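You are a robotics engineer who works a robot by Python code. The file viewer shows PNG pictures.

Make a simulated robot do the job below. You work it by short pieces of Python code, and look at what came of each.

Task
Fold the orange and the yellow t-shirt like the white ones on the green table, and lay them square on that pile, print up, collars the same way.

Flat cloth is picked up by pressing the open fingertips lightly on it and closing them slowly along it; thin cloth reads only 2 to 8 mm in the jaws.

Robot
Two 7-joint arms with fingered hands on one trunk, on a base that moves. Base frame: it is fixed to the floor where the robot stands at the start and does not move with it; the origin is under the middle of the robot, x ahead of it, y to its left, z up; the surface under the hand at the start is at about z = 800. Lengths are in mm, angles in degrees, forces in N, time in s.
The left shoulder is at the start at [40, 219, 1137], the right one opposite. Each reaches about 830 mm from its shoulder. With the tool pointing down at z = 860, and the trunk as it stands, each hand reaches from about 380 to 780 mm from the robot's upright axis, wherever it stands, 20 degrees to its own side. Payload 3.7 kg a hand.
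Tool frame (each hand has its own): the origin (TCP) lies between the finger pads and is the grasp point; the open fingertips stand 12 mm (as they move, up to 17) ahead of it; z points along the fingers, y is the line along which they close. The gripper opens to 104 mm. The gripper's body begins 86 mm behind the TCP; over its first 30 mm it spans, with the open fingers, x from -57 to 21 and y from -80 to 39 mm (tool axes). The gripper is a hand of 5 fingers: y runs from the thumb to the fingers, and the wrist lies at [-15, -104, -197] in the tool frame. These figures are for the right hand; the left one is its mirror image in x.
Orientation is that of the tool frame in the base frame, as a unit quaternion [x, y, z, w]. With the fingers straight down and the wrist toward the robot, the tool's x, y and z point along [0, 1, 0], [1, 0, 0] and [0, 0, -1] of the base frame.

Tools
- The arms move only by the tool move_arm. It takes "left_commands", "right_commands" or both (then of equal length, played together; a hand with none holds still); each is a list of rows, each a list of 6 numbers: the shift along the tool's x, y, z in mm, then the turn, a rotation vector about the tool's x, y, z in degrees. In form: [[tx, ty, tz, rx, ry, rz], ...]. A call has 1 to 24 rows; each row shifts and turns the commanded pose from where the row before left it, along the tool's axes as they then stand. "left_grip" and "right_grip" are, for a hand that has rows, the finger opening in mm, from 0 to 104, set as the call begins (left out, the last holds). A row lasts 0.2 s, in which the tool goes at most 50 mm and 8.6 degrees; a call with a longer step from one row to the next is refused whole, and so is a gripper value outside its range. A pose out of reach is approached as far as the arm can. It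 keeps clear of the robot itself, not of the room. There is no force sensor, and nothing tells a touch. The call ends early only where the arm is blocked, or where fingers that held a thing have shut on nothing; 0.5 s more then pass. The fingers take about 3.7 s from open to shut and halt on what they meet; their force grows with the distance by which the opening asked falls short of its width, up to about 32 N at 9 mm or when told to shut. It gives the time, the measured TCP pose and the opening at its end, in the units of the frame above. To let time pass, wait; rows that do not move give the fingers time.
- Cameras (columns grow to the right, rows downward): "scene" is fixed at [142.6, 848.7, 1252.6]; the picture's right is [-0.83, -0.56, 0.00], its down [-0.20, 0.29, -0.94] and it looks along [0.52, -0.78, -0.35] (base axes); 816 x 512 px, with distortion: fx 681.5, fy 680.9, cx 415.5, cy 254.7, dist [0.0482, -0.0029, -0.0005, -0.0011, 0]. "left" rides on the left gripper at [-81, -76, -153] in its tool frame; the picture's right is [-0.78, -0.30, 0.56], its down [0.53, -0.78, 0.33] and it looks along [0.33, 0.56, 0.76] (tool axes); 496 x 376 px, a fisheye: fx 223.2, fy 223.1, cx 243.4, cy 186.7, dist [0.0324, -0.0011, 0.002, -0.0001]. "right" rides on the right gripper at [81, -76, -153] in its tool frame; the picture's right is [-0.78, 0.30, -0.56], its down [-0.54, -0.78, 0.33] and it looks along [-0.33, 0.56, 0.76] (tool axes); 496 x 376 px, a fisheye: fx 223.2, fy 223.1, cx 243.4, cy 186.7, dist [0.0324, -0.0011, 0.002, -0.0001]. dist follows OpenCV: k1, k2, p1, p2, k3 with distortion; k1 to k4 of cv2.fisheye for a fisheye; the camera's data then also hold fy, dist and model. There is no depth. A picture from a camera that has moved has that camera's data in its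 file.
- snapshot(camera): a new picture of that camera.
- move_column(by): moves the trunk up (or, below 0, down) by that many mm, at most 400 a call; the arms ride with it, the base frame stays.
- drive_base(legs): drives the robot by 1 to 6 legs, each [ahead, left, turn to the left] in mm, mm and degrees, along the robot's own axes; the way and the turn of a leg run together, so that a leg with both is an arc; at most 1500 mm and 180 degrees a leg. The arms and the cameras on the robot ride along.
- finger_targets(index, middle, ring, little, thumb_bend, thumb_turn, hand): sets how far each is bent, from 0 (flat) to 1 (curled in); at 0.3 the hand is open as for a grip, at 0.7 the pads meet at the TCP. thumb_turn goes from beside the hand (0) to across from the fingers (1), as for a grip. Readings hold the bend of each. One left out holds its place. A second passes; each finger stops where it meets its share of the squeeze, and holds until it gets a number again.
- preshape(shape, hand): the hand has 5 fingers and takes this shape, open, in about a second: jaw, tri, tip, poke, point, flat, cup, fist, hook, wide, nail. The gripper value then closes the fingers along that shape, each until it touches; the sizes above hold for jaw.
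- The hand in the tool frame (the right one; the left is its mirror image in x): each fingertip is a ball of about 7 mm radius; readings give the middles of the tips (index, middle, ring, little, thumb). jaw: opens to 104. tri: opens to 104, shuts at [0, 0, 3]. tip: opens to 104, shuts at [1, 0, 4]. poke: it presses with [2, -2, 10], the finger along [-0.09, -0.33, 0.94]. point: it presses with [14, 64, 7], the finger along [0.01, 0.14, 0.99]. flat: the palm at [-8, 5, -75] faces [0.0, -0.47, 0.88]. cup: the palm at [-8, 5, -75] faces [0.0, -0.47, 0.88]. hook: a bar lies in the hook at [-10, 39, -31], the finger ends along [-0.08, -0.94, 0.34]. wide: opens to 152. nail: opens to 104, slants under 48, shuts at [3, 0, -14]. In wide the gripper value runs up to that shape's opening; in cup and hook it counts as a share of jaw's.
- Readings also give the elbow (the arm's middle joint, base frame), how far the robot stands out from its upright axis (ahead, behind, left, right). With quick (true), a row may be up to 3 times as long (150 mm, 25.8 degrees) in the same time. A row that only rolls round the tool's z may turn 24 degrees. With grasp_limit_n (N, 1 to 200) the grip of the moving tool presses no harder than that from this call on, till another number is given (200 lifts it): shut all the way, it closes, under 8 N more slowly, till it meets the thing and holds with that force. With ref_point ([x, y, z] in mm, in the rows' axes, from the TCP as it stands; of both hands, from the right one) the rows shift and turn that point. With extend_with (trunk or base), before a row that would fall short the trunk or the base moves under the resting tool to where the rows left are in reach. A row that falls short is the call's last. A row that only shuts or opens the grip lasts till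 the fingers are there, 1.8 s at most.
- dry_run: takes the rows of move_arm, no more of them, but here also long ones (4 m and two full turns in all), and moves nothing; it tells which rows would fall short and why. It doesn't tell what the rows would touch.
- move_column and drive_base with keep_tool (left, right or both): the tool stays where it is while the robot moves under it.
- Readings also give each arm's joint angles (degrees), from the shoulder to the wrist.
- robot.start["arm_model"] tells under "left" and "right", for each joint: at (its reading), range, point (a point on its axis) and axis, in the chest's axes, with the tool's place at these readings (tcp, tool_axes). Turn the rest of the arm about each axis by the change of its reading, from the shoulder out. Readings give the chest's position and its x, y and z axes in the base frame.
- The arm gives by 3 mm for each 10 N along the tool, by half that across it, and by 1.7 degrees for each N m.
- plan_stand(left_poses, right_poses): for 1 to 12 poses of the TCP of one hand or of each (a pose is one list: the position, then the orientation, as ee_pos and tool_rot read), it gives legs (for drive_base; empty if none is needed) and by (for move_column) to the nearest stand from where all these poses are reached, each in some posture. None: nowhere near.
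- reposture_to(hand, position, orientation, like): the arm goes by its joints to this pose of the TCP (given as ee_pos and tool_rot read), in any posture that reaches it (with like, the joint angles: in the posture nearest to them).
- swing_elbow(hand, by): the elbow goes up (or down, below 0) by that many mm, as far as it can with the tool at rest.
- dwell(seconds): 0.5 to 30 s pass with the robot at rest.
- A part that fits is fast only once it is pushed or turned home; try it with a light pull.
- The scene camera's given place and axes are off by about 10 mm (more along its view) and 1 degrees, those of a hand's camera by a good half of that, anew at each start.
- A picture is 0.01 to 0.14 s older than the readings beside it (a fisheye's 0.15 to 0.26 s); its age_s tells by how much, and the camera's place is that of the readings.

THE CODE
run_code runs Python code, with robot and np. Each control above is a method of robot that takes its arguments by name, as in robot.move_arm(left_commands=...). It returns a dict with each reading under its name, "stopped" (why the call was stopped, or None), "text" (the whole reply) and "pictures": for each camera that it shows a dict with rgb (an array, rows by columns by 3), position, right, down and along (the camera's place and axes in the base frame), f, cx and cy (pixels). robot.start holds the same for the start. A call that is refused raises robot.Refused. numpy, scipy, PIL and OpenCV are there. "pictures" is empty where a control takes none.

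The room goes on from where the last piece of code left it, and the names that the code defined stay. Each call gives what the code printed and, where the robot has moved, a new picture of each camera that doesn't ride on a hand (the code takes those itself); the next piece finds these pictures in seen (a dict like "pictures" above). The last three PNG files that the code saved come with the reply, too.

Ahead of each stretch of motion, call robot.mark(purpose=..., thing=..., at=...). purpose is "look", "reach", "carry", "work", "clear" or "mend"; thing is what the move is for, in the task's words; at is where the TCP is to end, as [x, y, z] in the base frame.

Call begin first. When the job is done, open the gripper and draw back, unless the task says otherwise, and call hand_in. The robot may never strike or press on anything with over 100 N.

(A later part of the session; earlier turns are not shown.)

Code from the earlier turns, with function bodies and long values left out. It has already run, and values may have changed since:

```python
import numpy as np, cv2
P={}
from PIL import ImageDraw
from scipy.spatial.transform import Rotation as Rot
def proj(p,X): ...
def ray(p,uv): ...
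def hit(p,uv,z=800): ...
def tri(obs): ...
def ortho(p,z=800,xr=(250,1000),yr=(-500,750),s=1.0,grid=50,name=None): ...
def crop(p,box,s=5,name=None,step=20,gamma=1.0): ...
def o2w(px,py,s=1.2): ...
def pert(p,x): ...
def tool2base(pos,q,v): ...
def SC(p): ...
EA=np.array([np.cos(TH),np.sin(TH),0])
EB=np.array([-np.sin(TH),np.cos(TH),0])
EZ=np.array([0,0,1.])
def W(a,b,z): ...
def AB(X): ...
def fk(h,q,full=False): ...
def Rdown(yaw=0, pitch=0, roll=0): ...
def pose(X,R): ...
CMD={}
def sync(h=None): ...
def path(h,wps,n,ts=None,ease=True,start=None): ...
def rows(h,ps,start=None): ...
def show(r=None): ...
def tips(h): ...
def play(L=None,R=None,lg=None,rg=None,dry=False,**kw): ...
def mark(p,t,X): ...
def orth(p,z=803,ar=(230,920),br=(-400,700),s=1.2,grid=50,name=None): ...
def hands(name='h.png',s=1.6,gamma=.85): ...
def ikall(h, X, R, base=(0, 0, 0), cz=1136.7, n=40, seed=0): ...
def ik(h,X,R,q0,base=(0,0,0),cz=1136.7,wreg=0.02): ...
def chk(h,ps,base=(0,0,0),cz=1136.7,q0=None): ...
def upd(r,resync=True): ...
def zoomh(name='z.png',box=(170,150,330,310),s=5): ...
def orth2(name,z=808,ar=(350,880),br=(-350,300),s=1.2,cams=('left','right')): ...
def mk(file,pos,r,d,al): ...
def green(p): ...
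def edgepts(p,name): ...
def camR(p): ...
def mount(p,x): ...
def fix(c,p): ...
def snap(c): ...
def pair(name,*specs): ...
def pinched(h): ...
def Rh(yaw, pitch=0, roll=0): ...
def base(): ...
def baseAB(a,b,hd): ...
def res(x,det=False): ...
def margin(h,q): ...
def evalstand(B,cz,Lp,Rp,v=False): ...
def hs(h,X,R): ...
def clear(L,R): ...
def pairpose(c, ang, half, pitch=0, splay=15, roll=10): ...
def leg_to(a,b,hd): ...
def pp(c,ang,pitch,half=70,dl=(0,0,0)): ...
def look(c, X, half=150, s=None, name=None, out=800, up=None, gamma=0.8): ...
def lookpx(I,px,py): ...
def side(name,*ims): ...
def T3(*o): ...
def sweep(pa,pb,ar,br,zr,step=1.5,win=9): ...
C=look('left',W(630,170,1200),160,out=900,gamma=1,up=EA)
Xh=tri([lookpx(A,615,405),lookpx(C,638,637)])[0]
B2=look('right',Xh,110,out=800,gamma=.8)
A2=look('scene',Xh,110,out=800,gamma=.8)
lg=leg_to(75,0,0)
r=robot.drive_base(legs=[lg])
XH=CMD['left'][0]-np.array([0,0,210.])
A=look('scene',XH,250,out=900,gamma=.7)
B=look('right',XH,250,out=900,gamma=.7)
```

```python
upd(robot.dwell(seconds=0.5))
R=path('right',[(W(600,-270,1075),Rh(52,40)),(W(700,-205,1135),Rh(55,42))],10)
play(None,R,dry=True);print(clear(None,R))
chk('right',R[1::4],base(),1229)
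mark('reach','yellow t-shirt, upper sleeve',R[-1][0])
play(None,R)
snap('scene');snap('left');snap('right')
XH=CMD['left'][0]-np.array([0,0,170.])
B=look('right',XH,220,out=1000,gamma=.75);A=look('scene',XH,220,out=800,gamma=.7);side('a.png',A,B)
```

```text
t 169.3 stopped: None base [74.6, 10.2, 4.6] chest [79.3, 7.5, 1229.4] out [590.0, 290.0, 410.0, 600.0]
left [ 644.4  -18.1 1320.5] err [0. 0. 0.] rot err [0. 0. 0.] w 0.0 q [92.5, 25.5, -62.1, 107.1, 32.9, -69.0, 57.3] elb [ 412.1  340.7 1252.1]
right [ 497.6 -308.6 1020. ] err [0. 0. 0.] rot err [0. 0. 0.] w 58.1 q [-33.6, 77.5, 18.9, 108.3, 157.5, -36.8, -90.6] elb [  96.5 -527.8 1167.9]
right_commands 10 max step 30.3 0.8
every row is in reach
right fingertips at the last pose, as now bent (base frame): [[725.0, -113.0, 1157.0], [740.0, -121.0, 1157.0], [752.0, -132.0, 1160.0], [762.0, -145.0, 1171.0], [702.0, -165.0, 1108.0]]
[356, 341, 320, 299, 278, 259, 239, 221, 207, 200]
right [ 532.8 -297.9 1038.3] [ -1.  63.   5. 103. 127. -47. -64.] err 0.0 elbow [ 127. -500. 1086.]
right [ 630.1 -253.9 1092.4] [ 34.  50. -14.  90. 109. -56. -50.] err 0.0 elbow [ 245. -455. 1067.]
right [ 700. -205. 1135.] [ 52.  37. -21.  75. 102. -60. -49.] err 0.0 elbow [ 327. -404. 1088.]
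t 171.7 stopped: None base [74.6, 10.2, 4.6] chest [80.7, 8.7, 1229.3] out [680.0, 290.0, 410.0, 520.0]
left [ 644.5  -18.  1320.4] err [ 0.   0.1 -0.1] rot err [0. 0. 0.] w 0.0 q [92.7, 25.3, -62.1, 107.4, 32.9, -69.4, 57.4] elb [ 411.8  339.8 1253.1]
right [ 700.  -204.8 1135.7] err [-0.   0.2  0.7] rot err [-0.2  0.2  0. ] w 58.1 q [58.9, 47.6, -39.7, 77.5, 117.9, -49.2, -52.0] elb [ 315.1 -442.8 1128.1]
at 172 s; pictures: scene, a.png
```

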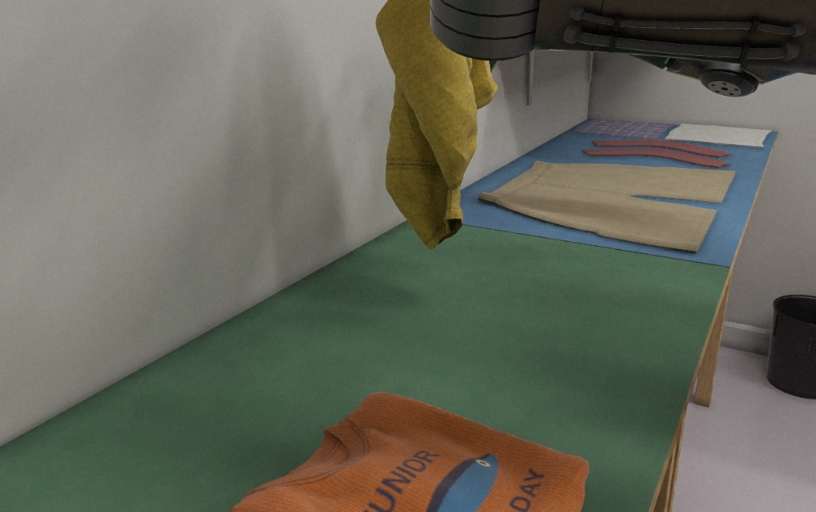

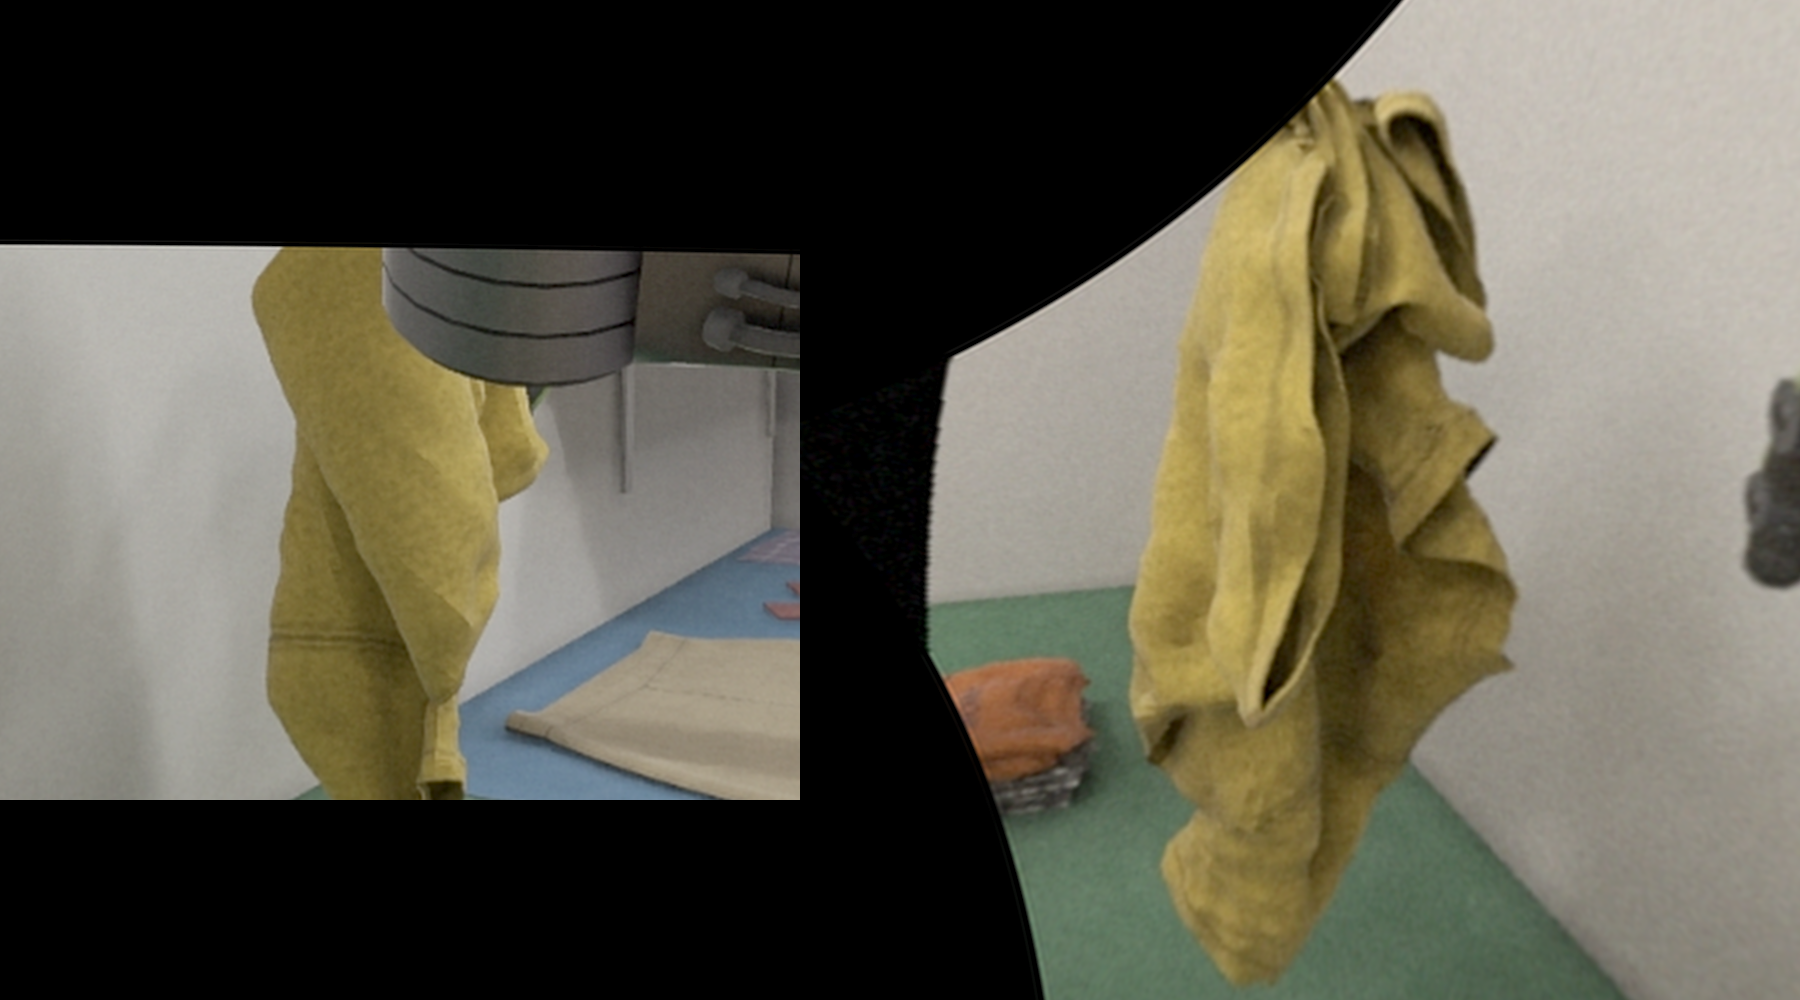

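```python
Bprev=B
pr,uv=lookpx(B,690,345);d=ray(pr,uv)
for bb in(-80,-50,-20): print(AB(pr['position']+d*((W(0,bb,0)-pr['position'])@EB)/(d@EB)))
def Rax(z,y):
    z=W(*z);z/=np.linalg.norm(z);y=W(*y);y=y-z*(y@z);y/=np.linalg.norm(y);return Rot.from_matrix(np.stack([np.cross(y,z),y,z],1))
RG=Rax((0.25,0.85,-0.45),(1,0,0))
print(np.degrees((CMD['right'][1].inv()*RG).magnitude()))
R=path('right',[(W(672,-150,1235),RG)],12)
play(None,R,dry=True);print(clear(None,R))
chk('right',[R[5],R[-1],(W(695,-50,1195),RG)],base(),1229);
print(AB(R[-1][0]+RG.apply([81,-76,-153])),AB(R[-1][0]+RG.apply([-15,-104,-197])))
```

```text
[ 695.7  -80.  1214.2]
[ 716.9  -50.  1216.5]
[ 738.   -20.  1218.7]
74.74458093826819
right_commands 12 max step 11.2 7.1
every row is in reach
right fingertips at the last pose, as now bent (base frame): [[718.0, -88.0, 1243.0], [720.0, -96.0, 1228.0], [720.0, -107.0, 1216.0], [721.0, -125.0, 1209.0], [646.0, -82.0, 1230.0]]
[198, 194, 190, 186, 183, 179, 171, 164, 156, 147, 141, 138]
right [ 685.7 -177.  1186. ] [ 63.  52. -47.  89. 101. -36.   8.] err 0.0 elbow [ 302. -458. 1149.]
right [ 672. -150. 1235.] [ 67.  50. -44. 100.  72. -46.  74.] err 0.0 elbow [ 312. -454. 1159.]
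right [ 695.  -50. 1195.] [ 65.  35. -48.  98.  52. -47.  85.] err 0.0 elbow [ 360. -389. 1128.]
[ 560.  -226.1 1366.9] [ 521.8 -302.4 1298.7]
at 172 s; pictures: scene
```

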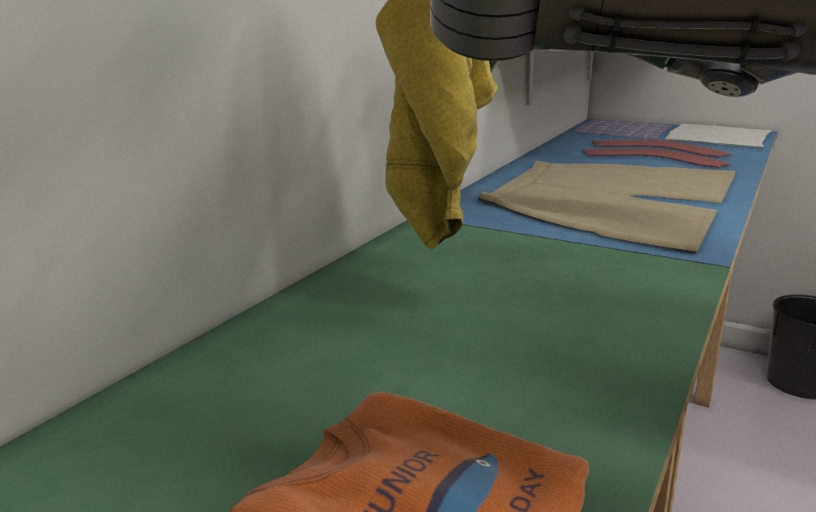

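```python
R=path('right',[(W(675,-172,1252),RG)],12)
play(None,R,rg=56)
snap('right');snap('left')
XS=W(700,-70,1225)
B=look('right',XS,130,out=900,gamma=.75,up=EZ);Bp=look(Bprev.meta[0],XS,130,out=900,gamma=.75,up=EZ);side('a.png',Bp,B)
hands('h.png')
```

```text
t 175.6 stopped: None base [74.6, 10.2, 4.6] chest [80.5, 8.3, 1230.4] out [660.0, 290.0, 410.0, 560.0]
left [ 644.4  -18.1 1320.5] err [0. 0. 0.] rot err [0. 0. 0.] w 0.0 q [92.5, 25.4, -62.1, 107.4, 32.7, -69.2, 57.5] elb [ 411.8  340.5 1252.9]
right [ 674.7 -171.3 1252.3] err [-0.3  0.7  0.3] rot err [ 0.1 -0.1 -0.1] w 56.2 q [80.6, 58.4, -60.9, 99.3, 81.8, -38.5, 73.8] elb [ 295.7 -478.2 1211. ]
at 176 s; pictures: scene, a.png, h.png
```

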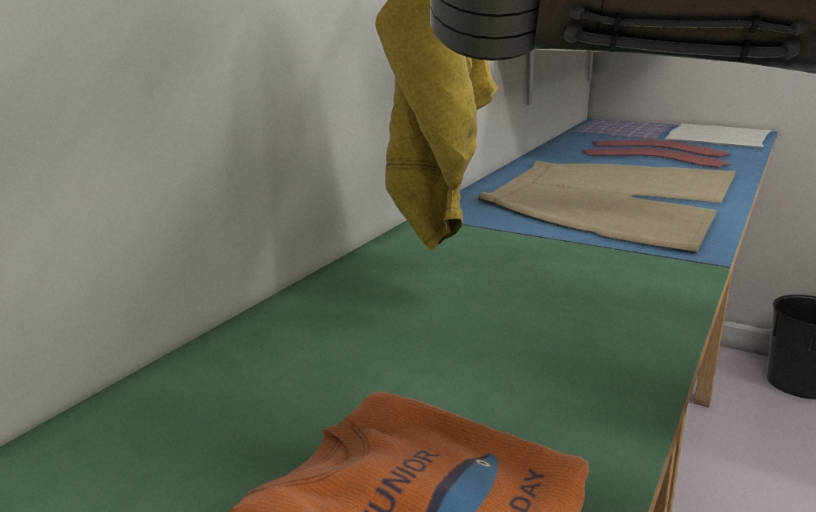

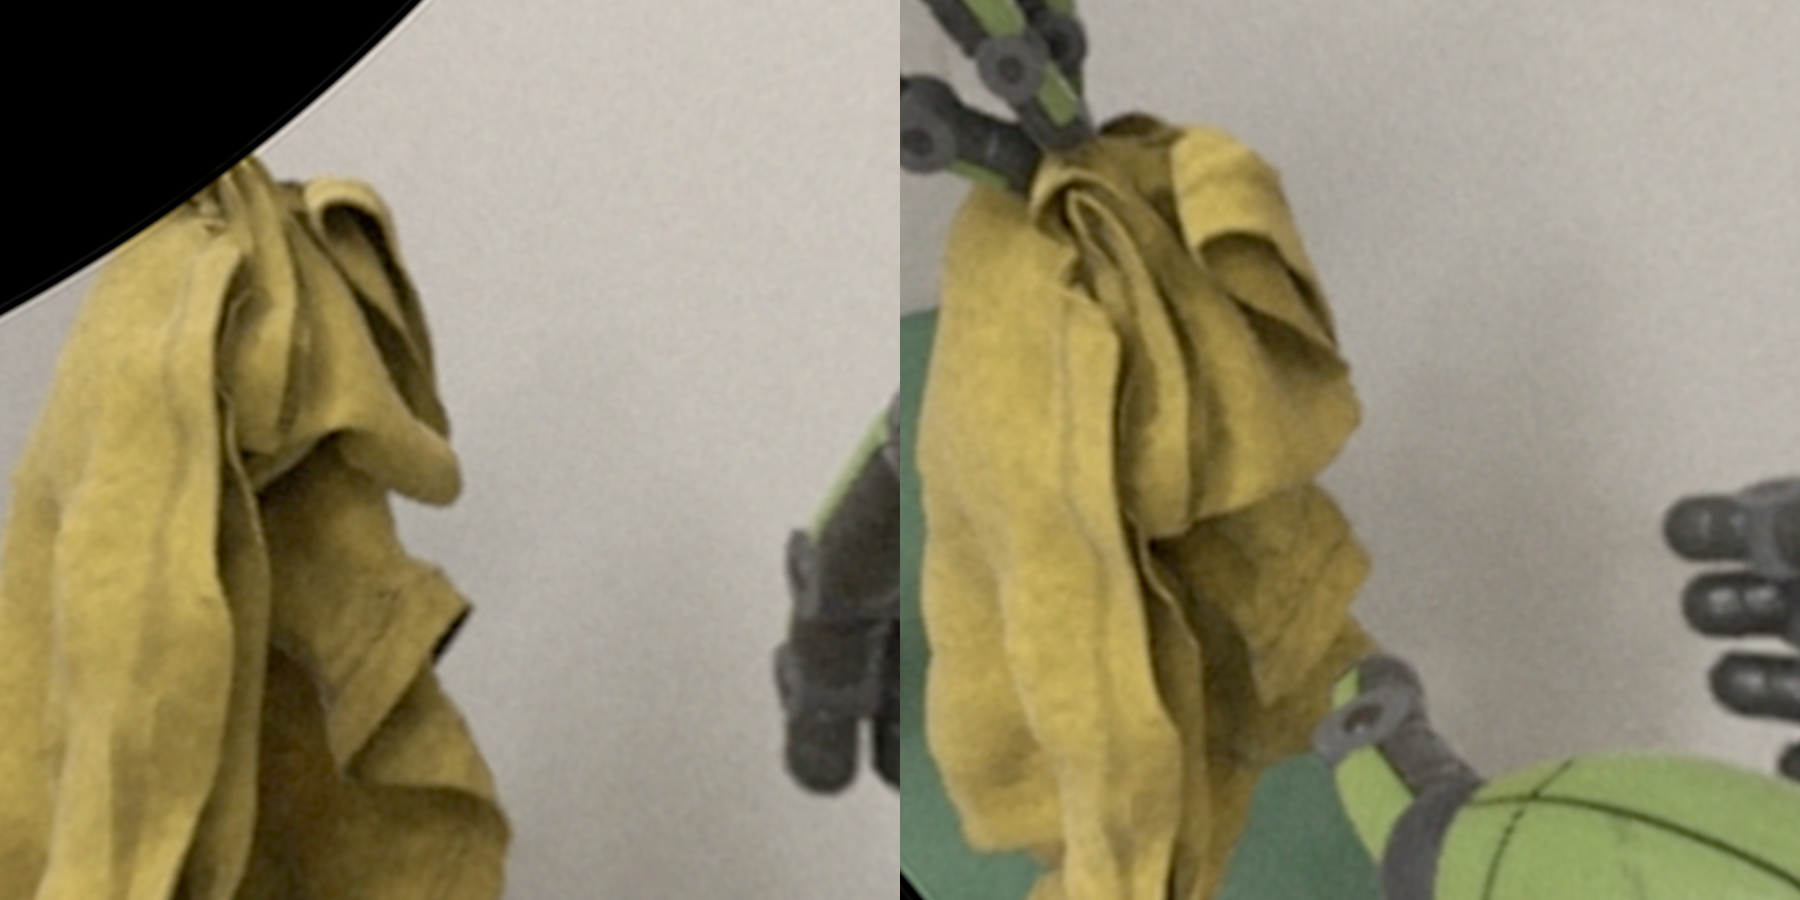

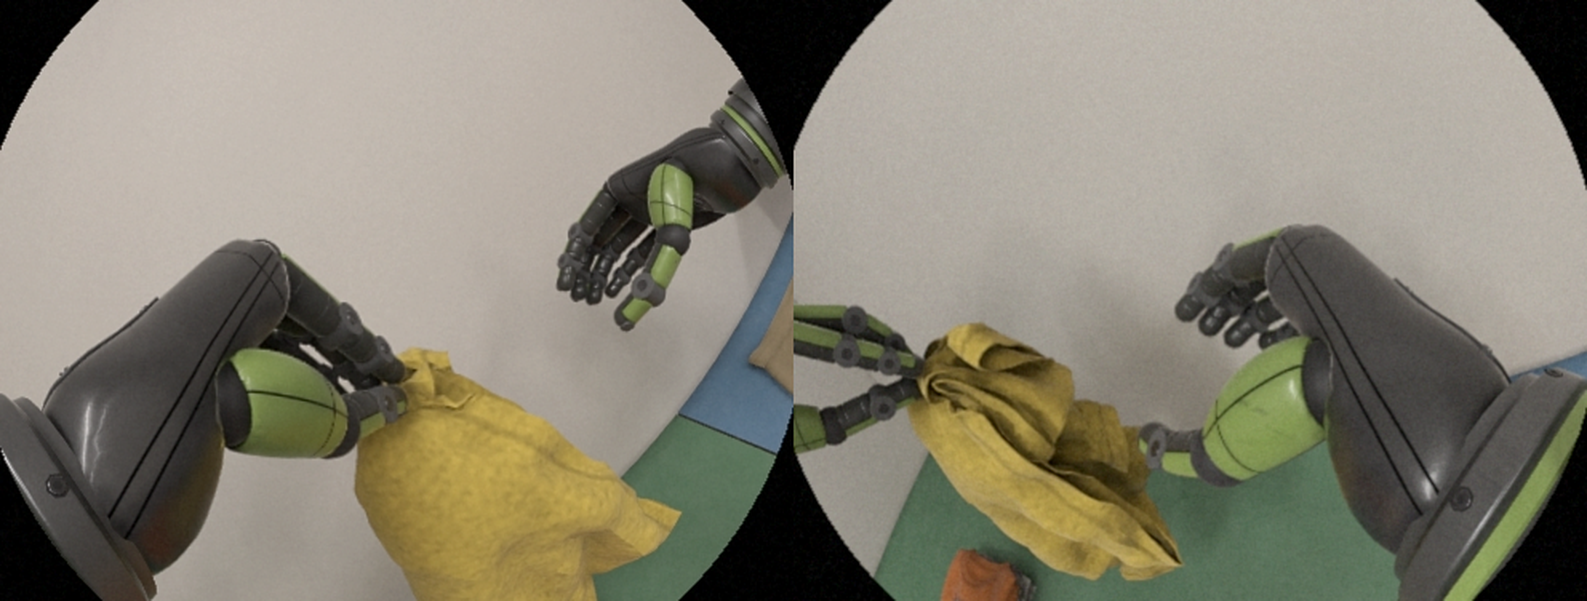

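```python
for n,a,b in [('tip low',(455,498),(458,425)),('opening end',(448,440),(445,368)),('opening top',(325,205),(305,245)),('top edge kink',(290,445),(290,520)),('collar tip',(472,607),(470,565)),('collar fold',(345,765),(365,700)),('H2',(160,900),(190,900))]:
    print(n,T3(lookpx(Bp,*a),lookpx(B,*b)))
def dense(Ia,Ib,dr,n=90,win=14,step=45):
    # depth along the rays of view Ia, matched in the camera of view Ib
    p,X,x,y,half,out=Ia.meta;pb=Ib.meta[0];m=300
    g=np.linspace(-half,half,m);U,V=np.meshgrid(g,g);Pn=X+U[...,None]*x+V[...,None]*y;Dn=Pn-p['position']
    ua=proj(p,Pn)[0].astype('f4');a=cv2.remap(p['rgb'].astype('f4').mean(2),ua[...,0],ua[...,1],cv2.INTER_CUBIC);gb=pb['rgb'].astype('f4').mean(2)
    d0=np.linalg.norm(X-p['position']);ks=1+np.linspace(dr[0],dr[1],n)/d0;bl=lambda v:cv2.GaussianBlur(v,(0,0),win/2);sc=[];ma=bl(a);va=bl(a*a)-ma**2+3
    for k in ks:
        ub=proj(pb,p['position']+Dn*k)[0].astype('f4');b=cv2.remap(gb,ub[...,0],ub[...,1],cv2.INTER_LINEAR);mb=bl(b)
        sc.append((bl(a*b)-ma*mb)/np.sqrt(va*(bl(b*b)-mb**2+3)))
    sc=np.array(sc);K=ks[sc.argmax(0)];Cn=sc.max(0);Q=p['position']+Dn*K[...,None]
    def f(px,py): i=int(py/out*m);j=int(px/out*m);return AB(Q[i,j]).tolist(),round(float(Cn[i,j]),2)
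    return f
f=dense(B,Bp,(-80,120))
for p_ in [(450,420),(430,440),(420,400),(380,420),(370,480),(330,400),(330,490),(400,350),(310,260),(350,200),(285,450),(440,560),(380,640)]: print(p_,f(*p_))
```

```text
tip low ([720.5, -45.3, 1212.4], [1.0, 1.0])
opening end ([720.1, -40.5, 1231.6], [0.1, 0.1])
opening top ([664.1, -60.8, 1293.1], [0.4, 0.4])
top edge kink ([649.1, -69.6, 1223.3], [0.9, 0.9])
collar tip ([705.6, -73.3, 1179.9], [0.1, 0.1])
collar fold ([666.3, -70.5, 1140.9], [0.4, 0.4])
H2 ([602.4, -95.5, 1129.1], [8.8, 8.8])
(450, 420) ([718.3, -46.2, 1215.4], 0.86)
(430, 440) ([753.7, 16.1, 1160.2], 0.68)
(420, 400) ([701.9, -53.1, 1232.8], 0.64)
(380, 420) ([676.9, -69.6, 1243.5], 0.65)
(370, 480) ([667.7, -78.6, 1233.1], 0.67)
(330, 400) ([667.9, -58.9, 1248.1], 0.82)
(330, 490) ([658.1, -73.1, 1231.2], 0.89)
(400, 350) ([692.3, -57.4, 1255.0], 0.68)
(310, 260) ([722.1, 48.4, 1237.6], 0.68)
(350, 200) ([695.1, -30.1, 1289.0], 0.43)
(285, 450) ([646.5, -75.6, 1249.8], 0.94)
(440, 560) ([669.4, -106.9, 1225.3], 0.73)
(380, 640) ([670.8, -73.0, 1167.3], 0.82)
at 176 s; pictures: none, as the robot has not moved
```

```python
RG=Rax((-0.15,0.9,-0.4),(0.95,0.25,0))
L=path('left',[(W(580,60,1320),Rh(-100,45))],16)
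R=path('right',[(W(630,-160,1258),RG),(W(585,-112,1258),RG)],16)
play(L,R,dry=True);print(clear(L,R))
play(L,R)
upd(robot.dwell(seconds=1.0),resync=False)
snap('right');snap('left');snap('scene')
XS=W(567,-18,1220)
B=look('right',XS,110,out=900,gamma=.75,up=EZ);A=look('scene',XS,160,out=900,gamma=.7);side('a.png',A,B)
hands('h.png')
```

```text
left_commands 16 max step 7.0 5.3
right_commands 16 max step 16.7 2.5
every row is in reach
left fingertips at the last pose, as now bent (base frame): [[567.0, 105.0, 1319.0], [583.0, 105.0, 1318.0], [600.0, 110.0, 1319.0], [616.0, 115.0, 1329.0], [573.0, 115.0, 1310.0]]
right fingertips at the last pose, as now bent (base frame): [[625.0, -45.0, 1264.0], [628.0, -50.0, 1248.0], [631.0, -60.0, 1235.0], [637.0, -76.0, 1226.0], [557.0, -66.0, 1256.0]]
[150, 153, 156, 159, 161, 162, 164, 165, 166, 166, 167, 163, 156, 147, 140, 137]
t 179.8 stopped: None base [74.6, 10.2, 4.6] chest [80.5, 9.1, 1230.5] out [610.0, 290.0, 420.0, 550.0]
left [ 580.5   60.3 1320.3] err [0.5 0.3 0.3] rot err [0.  0.1 0.1] w 0.0 q [83.5, 26.8, -39.5, 65.2, 133.6, -83.5, -49.5] elb [ 406.9  352.2 1214.1]
right [ 584.8 -111.6 1258.4] err [-0.2  0.4  0.4] rot err [ 0.   0.3 -0.1] w 56.2 q [76.2, 57.2, -54.0, 102.2, 112.1, -46.3, 50.5] elb [ 297.9 -475.3 1198. ]
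t 181.1 stopped: None base [74.6, 10.2, 4.6] chest [80.5, 9.1, 1230.5] out [610.0, 290.0, 420.0, 550.0]
left [ 580.6   60.4 1320.2] err [0.6 0.4 0.2] rot err [ 0.   0.2 -0. ] w 0.0 q [83.5, 26.8, -39.5, 65.2, 133.6, -83.5, -49.5] elb [ 406.8  352.1 1213. ]
right [ 584.9 -111.8 1258.3] err [-0.1  0.2  0.3] rot err [ 0.2  0.3 -0.2] w 56.2 q [76.2, 57.2, -54.0, 102.2, 112.1, -46.3, 50.5] elb [ 297.9 -475.3 1198. ]
at 181 s; pictures: scene, a.png, h.png
```

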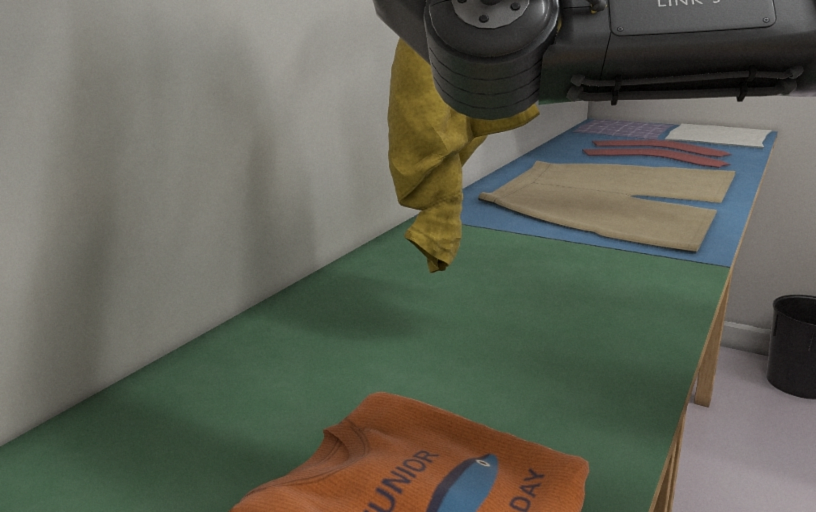

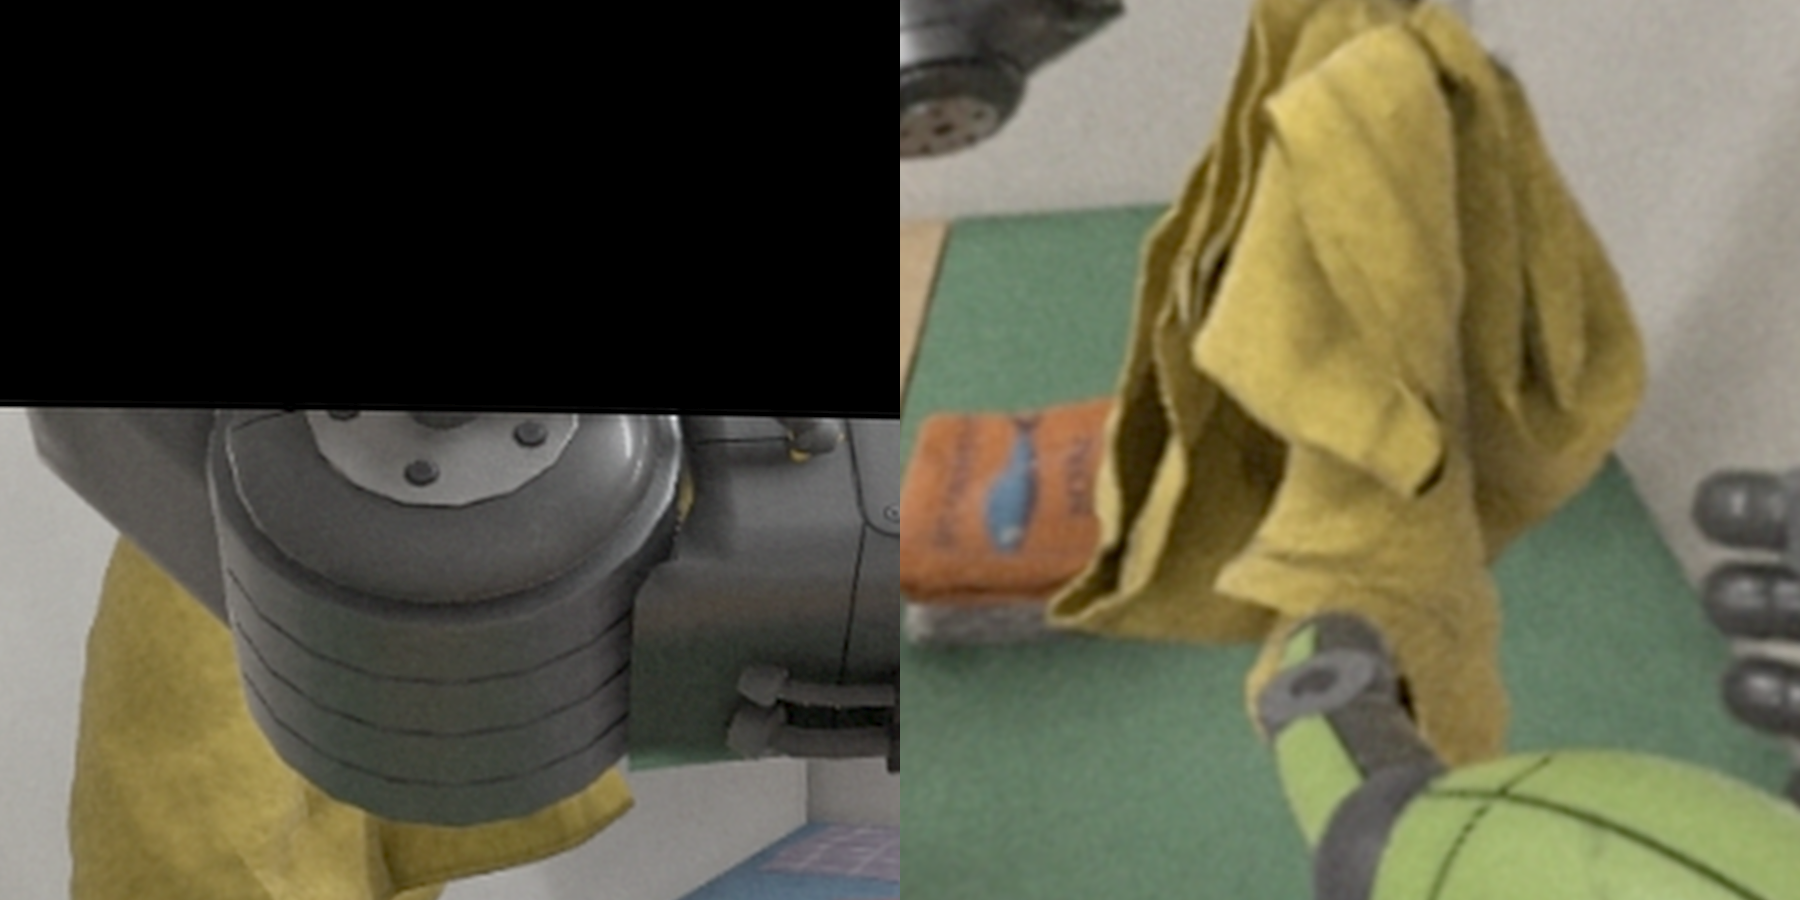

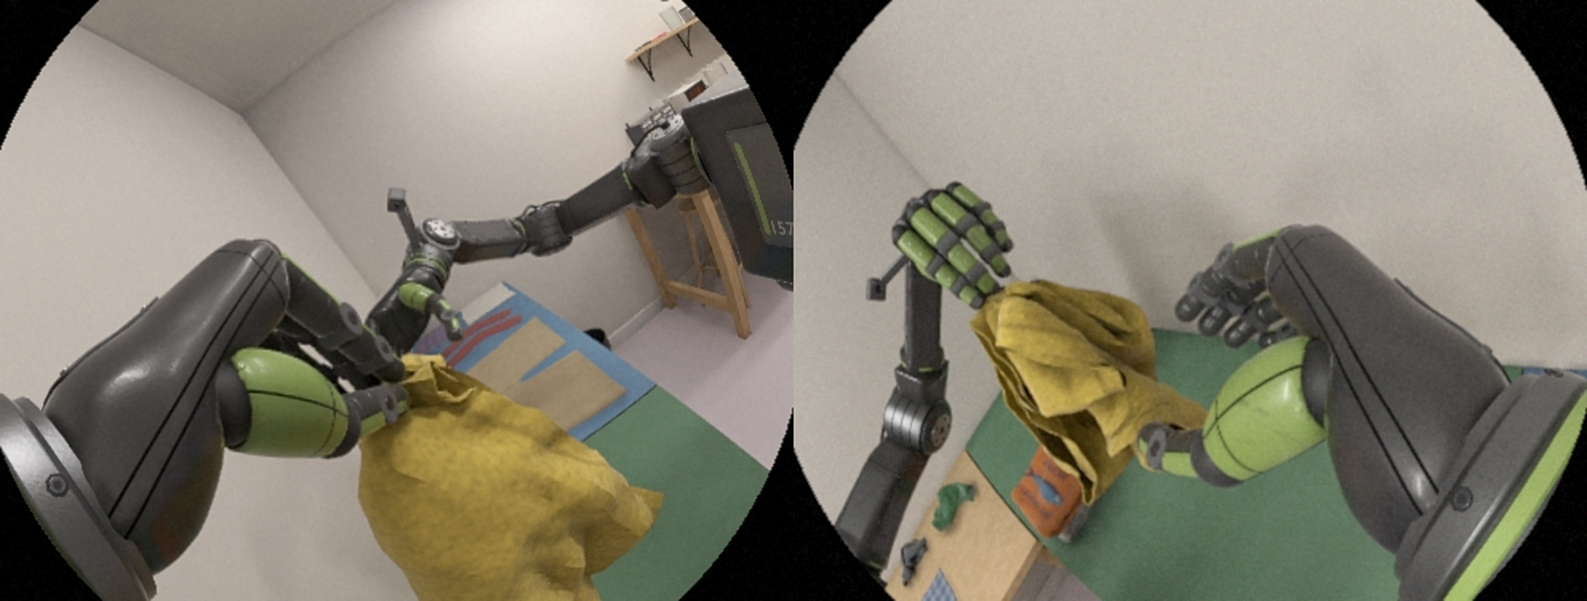

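```python
pr,uv=lookpx(B,518,490);d=ray(pr,uv);print('cam',AB(pr['position']),AB(d*100))
for t in range(200,320,15):
    X=pr['position']+d*t;print(t,AB(X),round(np.linalg.norm(X-CMD['left'][0])))
def rotp(p): return np.array([580.5,60.3,0])+Rot.from_euler('z',-80,degrees=True).apply(np.array(p)-[644.4,-18.1,0])
I=B.copy();D=ImageDraw.Draw(I)
def lookuv(I,Xw):
    p,X,x,y,half,out=I.meta;z=np.cross(x,y);v=Xw-p['position'];v=p['position']+v*((X-p['position'])@z)/(v@z)-X
    return ((v@x/half+1)/2*(out-1),(v@y/half+1)/2*(out-1))
for n,p_ in [('tip',(720.5,-45.3,1212.4)),('oe',(720.1,-40.5,1231.6)),('otop',(664.1,-60.8,1293.1)),('kink',(649.1,-69.6,1223.3)),('collar',(705.6,-73.3,1179.9)),('mid',(667.7,-78.6,1233.1))]:
    q=rotp(p_);u,v=lookuv(B,W(*q));D.ellipse([u-5,v-5,u+5,v+5],outline='red');D.text((u+8,v),n,fill='red');print(n,q.round(0))
I.save('a.png')
```

```text
cam [ 530.2 -228.8 1384.6] [ 19.3  74.6 -63.7]
200 [ 568.8  -79.6 1257.2] 153
215 [ 571.7  -68.4 1247.6] 148
230 [ 574.6  -57.2 1238.1] 143
245 [ 577.5  -46.  1228.5] 140
260 [ 580.4  -34.8 1218.9] 139
275 [ 583.3  -23.6 1209.4] 139
290 [ 586.2  -12.4 1199.8] 140
305 [ 589.1   -1.2 1190.3] 144
tip [ 567.  -19. 1212.]
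oe [ 572.  -18. 1232.]
otop [ 542.   33. 1293.]
kink [ 531.   47. 1223.]
collar [ 537.  -10. 1180.]
mid [ 525.   27. 1233.]
at 181 s; pictures: a.png
```

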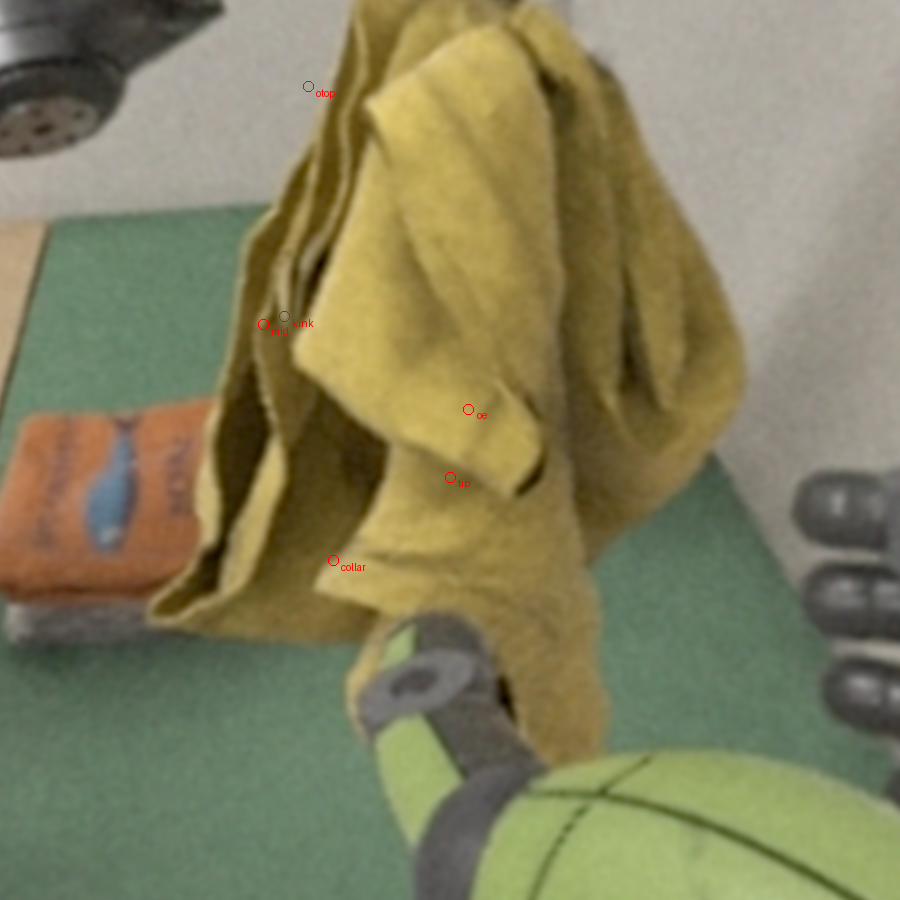

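```python
RG=Rax((-0.48,0.68,-0.55),(0.8,0.58,0))
Xg=W(574,-13,1219);zz=RG.apply([0,0,1])
R=path('right',[(Xg-zz*50,RG)],8)
play(None,R,dry=True);print(clear(None,R+[(Xg,RG)]))
Bp=B
play(None,R,rg=50)
snap('right')
B=look('right',XS,110,out=900,gamma=.75,up=EZ);side('a.png',Bp,B)
```

```text
right_commands 8 max step 10.3 4.1
every row is in reach
right fingertips at the last pose, as now bent (base frame): [[623.0, 34.0, 1251.0], [629.0, 28.0, 1236.0], [637.0, 19.0, 1225.0], [650.0, 5.0, 1219.0], [571.0, -15.0, 1245.0]]
[132, 125, 116, 107, 99, 91, 85, 82, 72]
t 183.2 stopped: None base [74.6, 10.2, 4.6] chest [81.1, 9.6, 1230.3] out [610.0, 290.0, 430.0, 460.0]
left [ 580.3   60.9 1319.9] err [ 0.3  0.9 -0.1] rot err [0.  0.1 0.1] w 0.0 q [83.4, 26.9, -39.5, 65.5, 133.6, -83.4, -49.4] elb [ 406.8  352.1 1213. ]
right [ 597.9  -46.2 1247.8] err [-0.2  0.9  1.2] rot err [-0.   0.1 -0.1] w 50.2 q [83.0, 34.3, -54.5, 76.0, 119.6, -71.1, 25.0] elb [ 385.5 -383.8 1210.1]
at 184 s; pictures: scene, a.png
```

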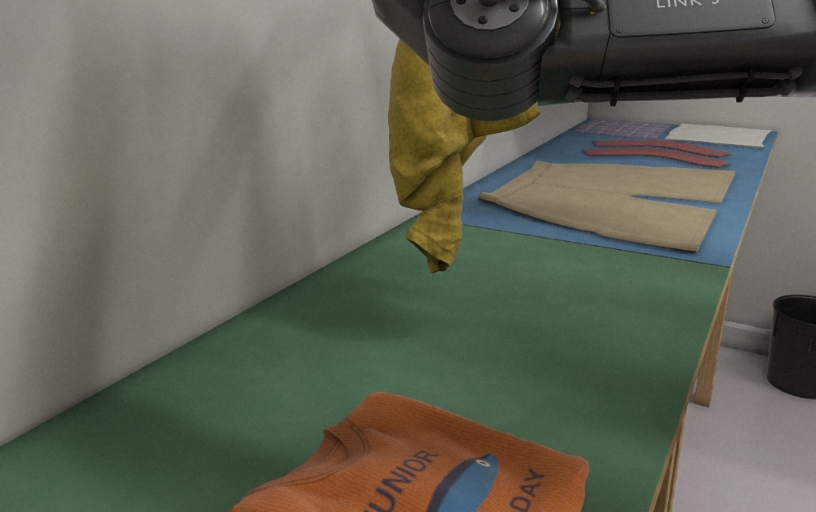

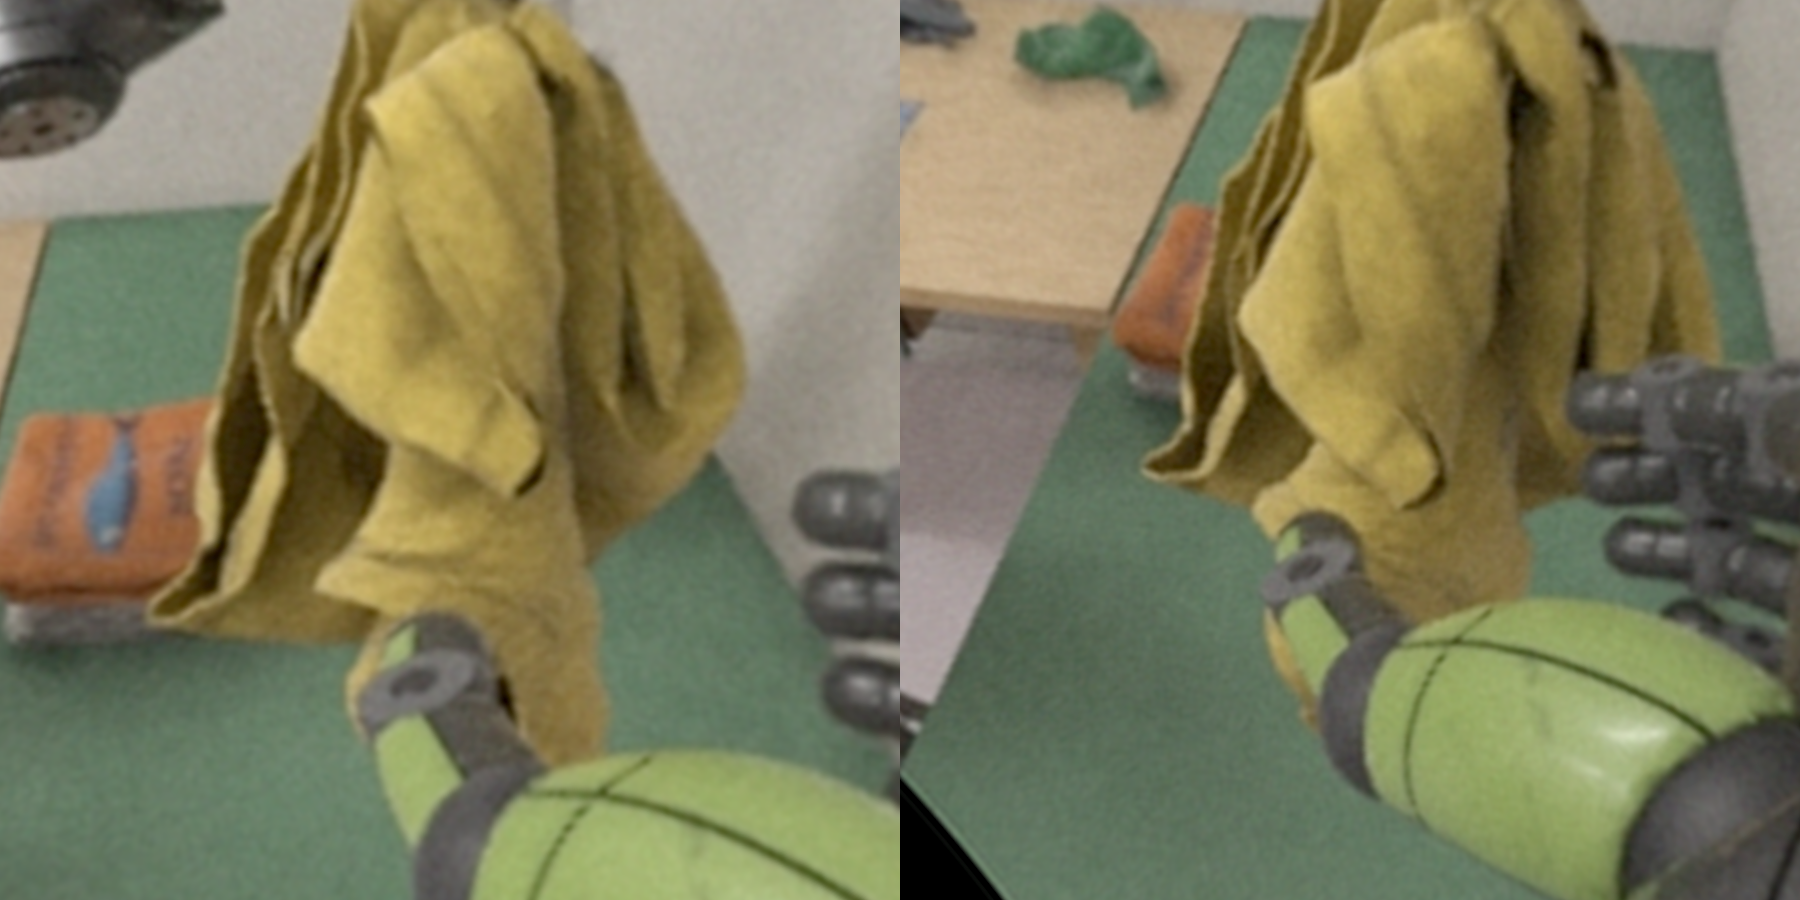

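```python
for n,a,b in [('tip',(517,496),(503,509)),('tip2',(541,440),(537,462)),('kink',(296,352),(340,318)),('edge',(388,438),(415,440)),('otop',(368,103),(408,88)),('collar',(317,585),(353,505))]:
    print(n,T3(lookpx(Bp,*a),lookpx(B,*b)))
f=dense(B,Bp,(-60,120),win=12)
for p_ in [(510,490),(520,450),(490,440),(450,420),(500,380),(450,340),(540,300),(590,350),(600,450),(560,540),(470,540),(650,250)]: print(p_,f(*p_))
tips('right')
```

```text
tip ([581.9, -27.2, 1210.7], [0.3, 0.3])
tip2 ([588.9, -20.5, 1222.1], [0.4, 0.4])
kink ([533.2, 13.1, 1231.4], [1.0, 1.0])
edge ([555.1, -11.9, 1218.1], [3.2, 3.2])
otop ([553.9, 13.8, 1295.5], [0.1, 0.1])
collar ([532.0, 6.3, 1155.6], [0.4, 0.4])
(510, 490) ([583.1, -25.4, 1216.5], 0.91)
(520, 450) ([584.4, -25.5, 1231.9], 0.86)
(490, 440) ([576.7, -16.7, 1224.2], 0.76)
(450, 420) ([566.9, -14.7, 1226.9], 0.75)
(500, 380) ([576.5, 4.6, 1222.9], 0.77)
(450, 340) ([566.1, -9.7, 1249.1], 0.83)
(540, 300) ([585.3, -10.6, 1264.2], 0.9)
(590, 350) ([597.0, -8.1, 1249.3], 0.84)
(600, 450) ([608.2, 25.2, 1173.3], 0.51)
(560, 540) ([594.3, -56.9, 1244.7], 0.46)
(470, 540) ([572.7, -20.0, 1183.2], 0.5)
(650, 250) ([607.6, 9.3, 1264.4], 0.72)
right tool [[6.0, 32.3, 3.8], [-11.5, 33.3, 3.8], [-26.7, 32.8, 0.3], [-42.2, 35.1, -12.3], [-0.7, -32.9, 3.1]] bend [0.51, 0.5, 0.5, 0.51, 0.51, 1.0]
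   ab [[620.4, -22.3, 1250.8], [626.9, -29.5, 1236.2], [633.0, -39.0, 1225.5], [646.0, -53.2, 1219.5], [569.8, -63.5, 1245.4]]
at 184 s; pictures: none, as the robot has not moved
```

```python
Xg=W(575,-19,1222)
mark('reach','yellow t-shirt, tip of one sleeve',Xg)
R=path('right',[(Xg,RG)],6)
play(None,R,rg=30)
snap('right')
B1=look('right',W(580,-20,1220),80,out=800,gamma=.75,up=EZ);B1.save('a.png')
```

```text
t 185.2 stopped: None base [74.6, 10.2, 4.6] chest [81.0, 9.7, 1230.1] out [610.0, 290.0, 430.0, 470.0]
left [ 580.3   60.9 1319.8] err [ 0.3  0.9 -0.2] rot err [0.  0.1 0.1] w 0.0 q [83.4, 26.9, -39.5, 65.4, 133.6, -83.4, -49.4] elb [ 406.8  352.1 1213. ]
right [ 575.5  -18.  1222.4] err [0.5 1.  0.4] rot err [-0.1  0.2 -0.1] w 31.1 q [80.2, 35.7, -57.2, 84.9, 117.7, -64.1, 28.9] elb [ 380.9 -389.4 1196. ]
at 186 s; pictures: scene, a.png
```

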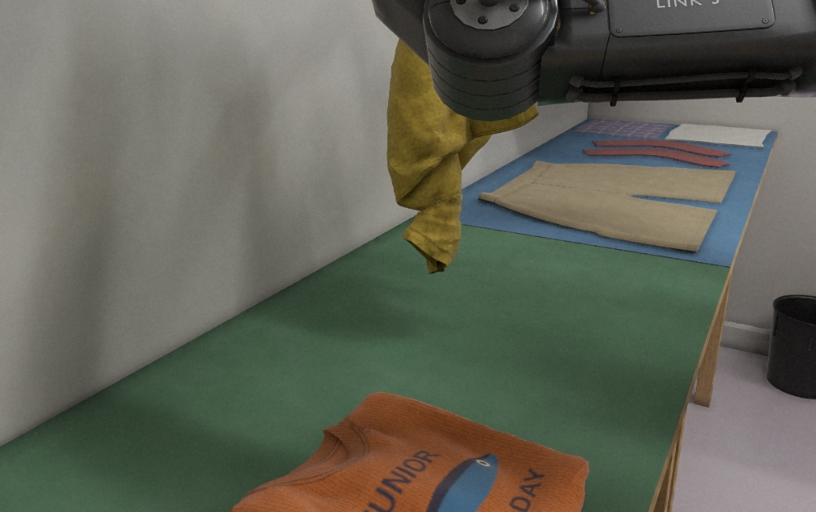

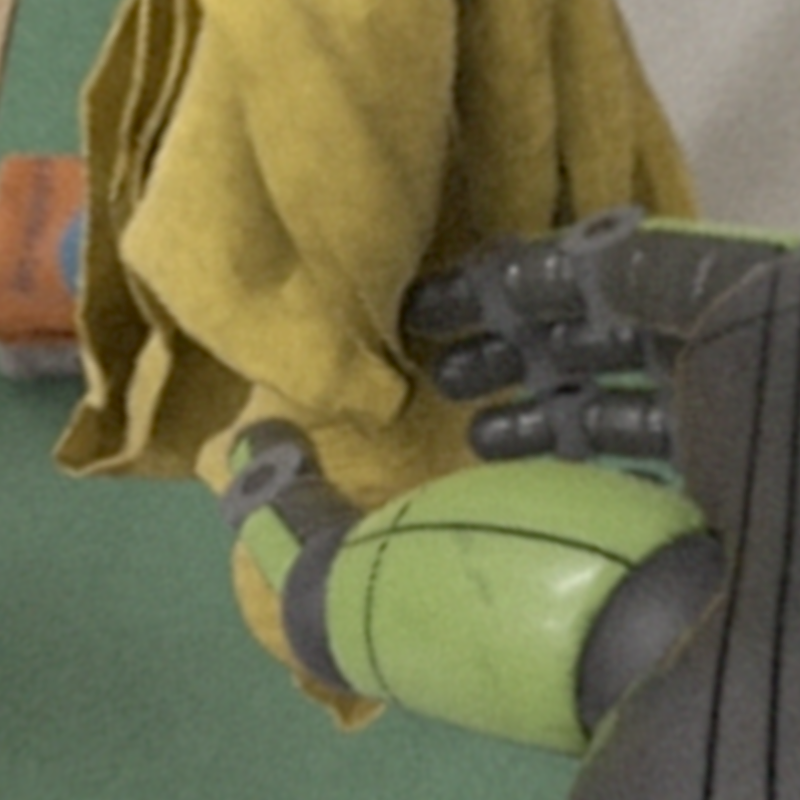

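```python
R=path('right',[(Xg+zz*5,RG)],2)+[(Xg+zz*5,RG)]*5
play(None,R,rg=0,grasp_limit_n=12)
print(pinched('right'))
snap('right');B1=look('right',W(580,-20,1220),80,out=800,gamma=.75,up=EZ)
R=path('right',[(Xg+W(0,-22,22),RG)],4)
play(None,R);print(pinched('right'))
snap('right');B2=look('right',W(580,-20,1230),90,out=800,gamma=.75,up=EZ);side('a.png',B1,B2)
```

```text
t 188.1 stopped: None base [74.6, 10.2, 4.6] chest [81.0, 9.7, 1230.1] out [610.0, 290.0, 430.0, 470.0]
left [ 580.4   60.8 1319.8] err [ 0.4  0.8 -0.2] rot err [0.  0.1 0.1] w 0.0 q [83.4, 26.9, -39.5, 65.4, 133.6, -83.4, -49.4] elb [ 406.8  352.1 1213. ]
right [ 573.1  -14.6 1219.9] err [0.5 1.  0.7] rot err [-0.1  0.2 -0.1] w 0.0 q [79.9, 35.7, -57.3, 85.7, 117.3, -63.5, 29.4] elb [ 380.8 -389.4 1195. ]
(np.float64(13.100000000000001), np.float64(10.4))
t 189.7 stopped: None base [74.6, 10.2, 4.6] chest [81.0, 9.6, 1230.1] out [610.0, 290.0, 430.0, 480.0]
left [ 580.4   60.7 1319.8] err [ 0.4  0.7 -0.2] rot err [ 0.   0.2 -0. ] w 0.0 q [83.4, 26.9, -39.5, 65.4, 133.6, -83.4, -49.5] elb [ 406.8  352.1 1213. ]
right [ 575.6  -40.5 1244.7] err [0.6 0.5 0.7] rot err [-0.1  0.2 -0.1] w 0.0 q [82.0, 37.3, -55.2, 83.3, 119.5, -67.9, 28.6] elb [ 377.1 -397.1 1206.1]
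(np.float64(13.100000000000001), np.float64(10.9))
at 191 s; pictures: scene, a.png
```

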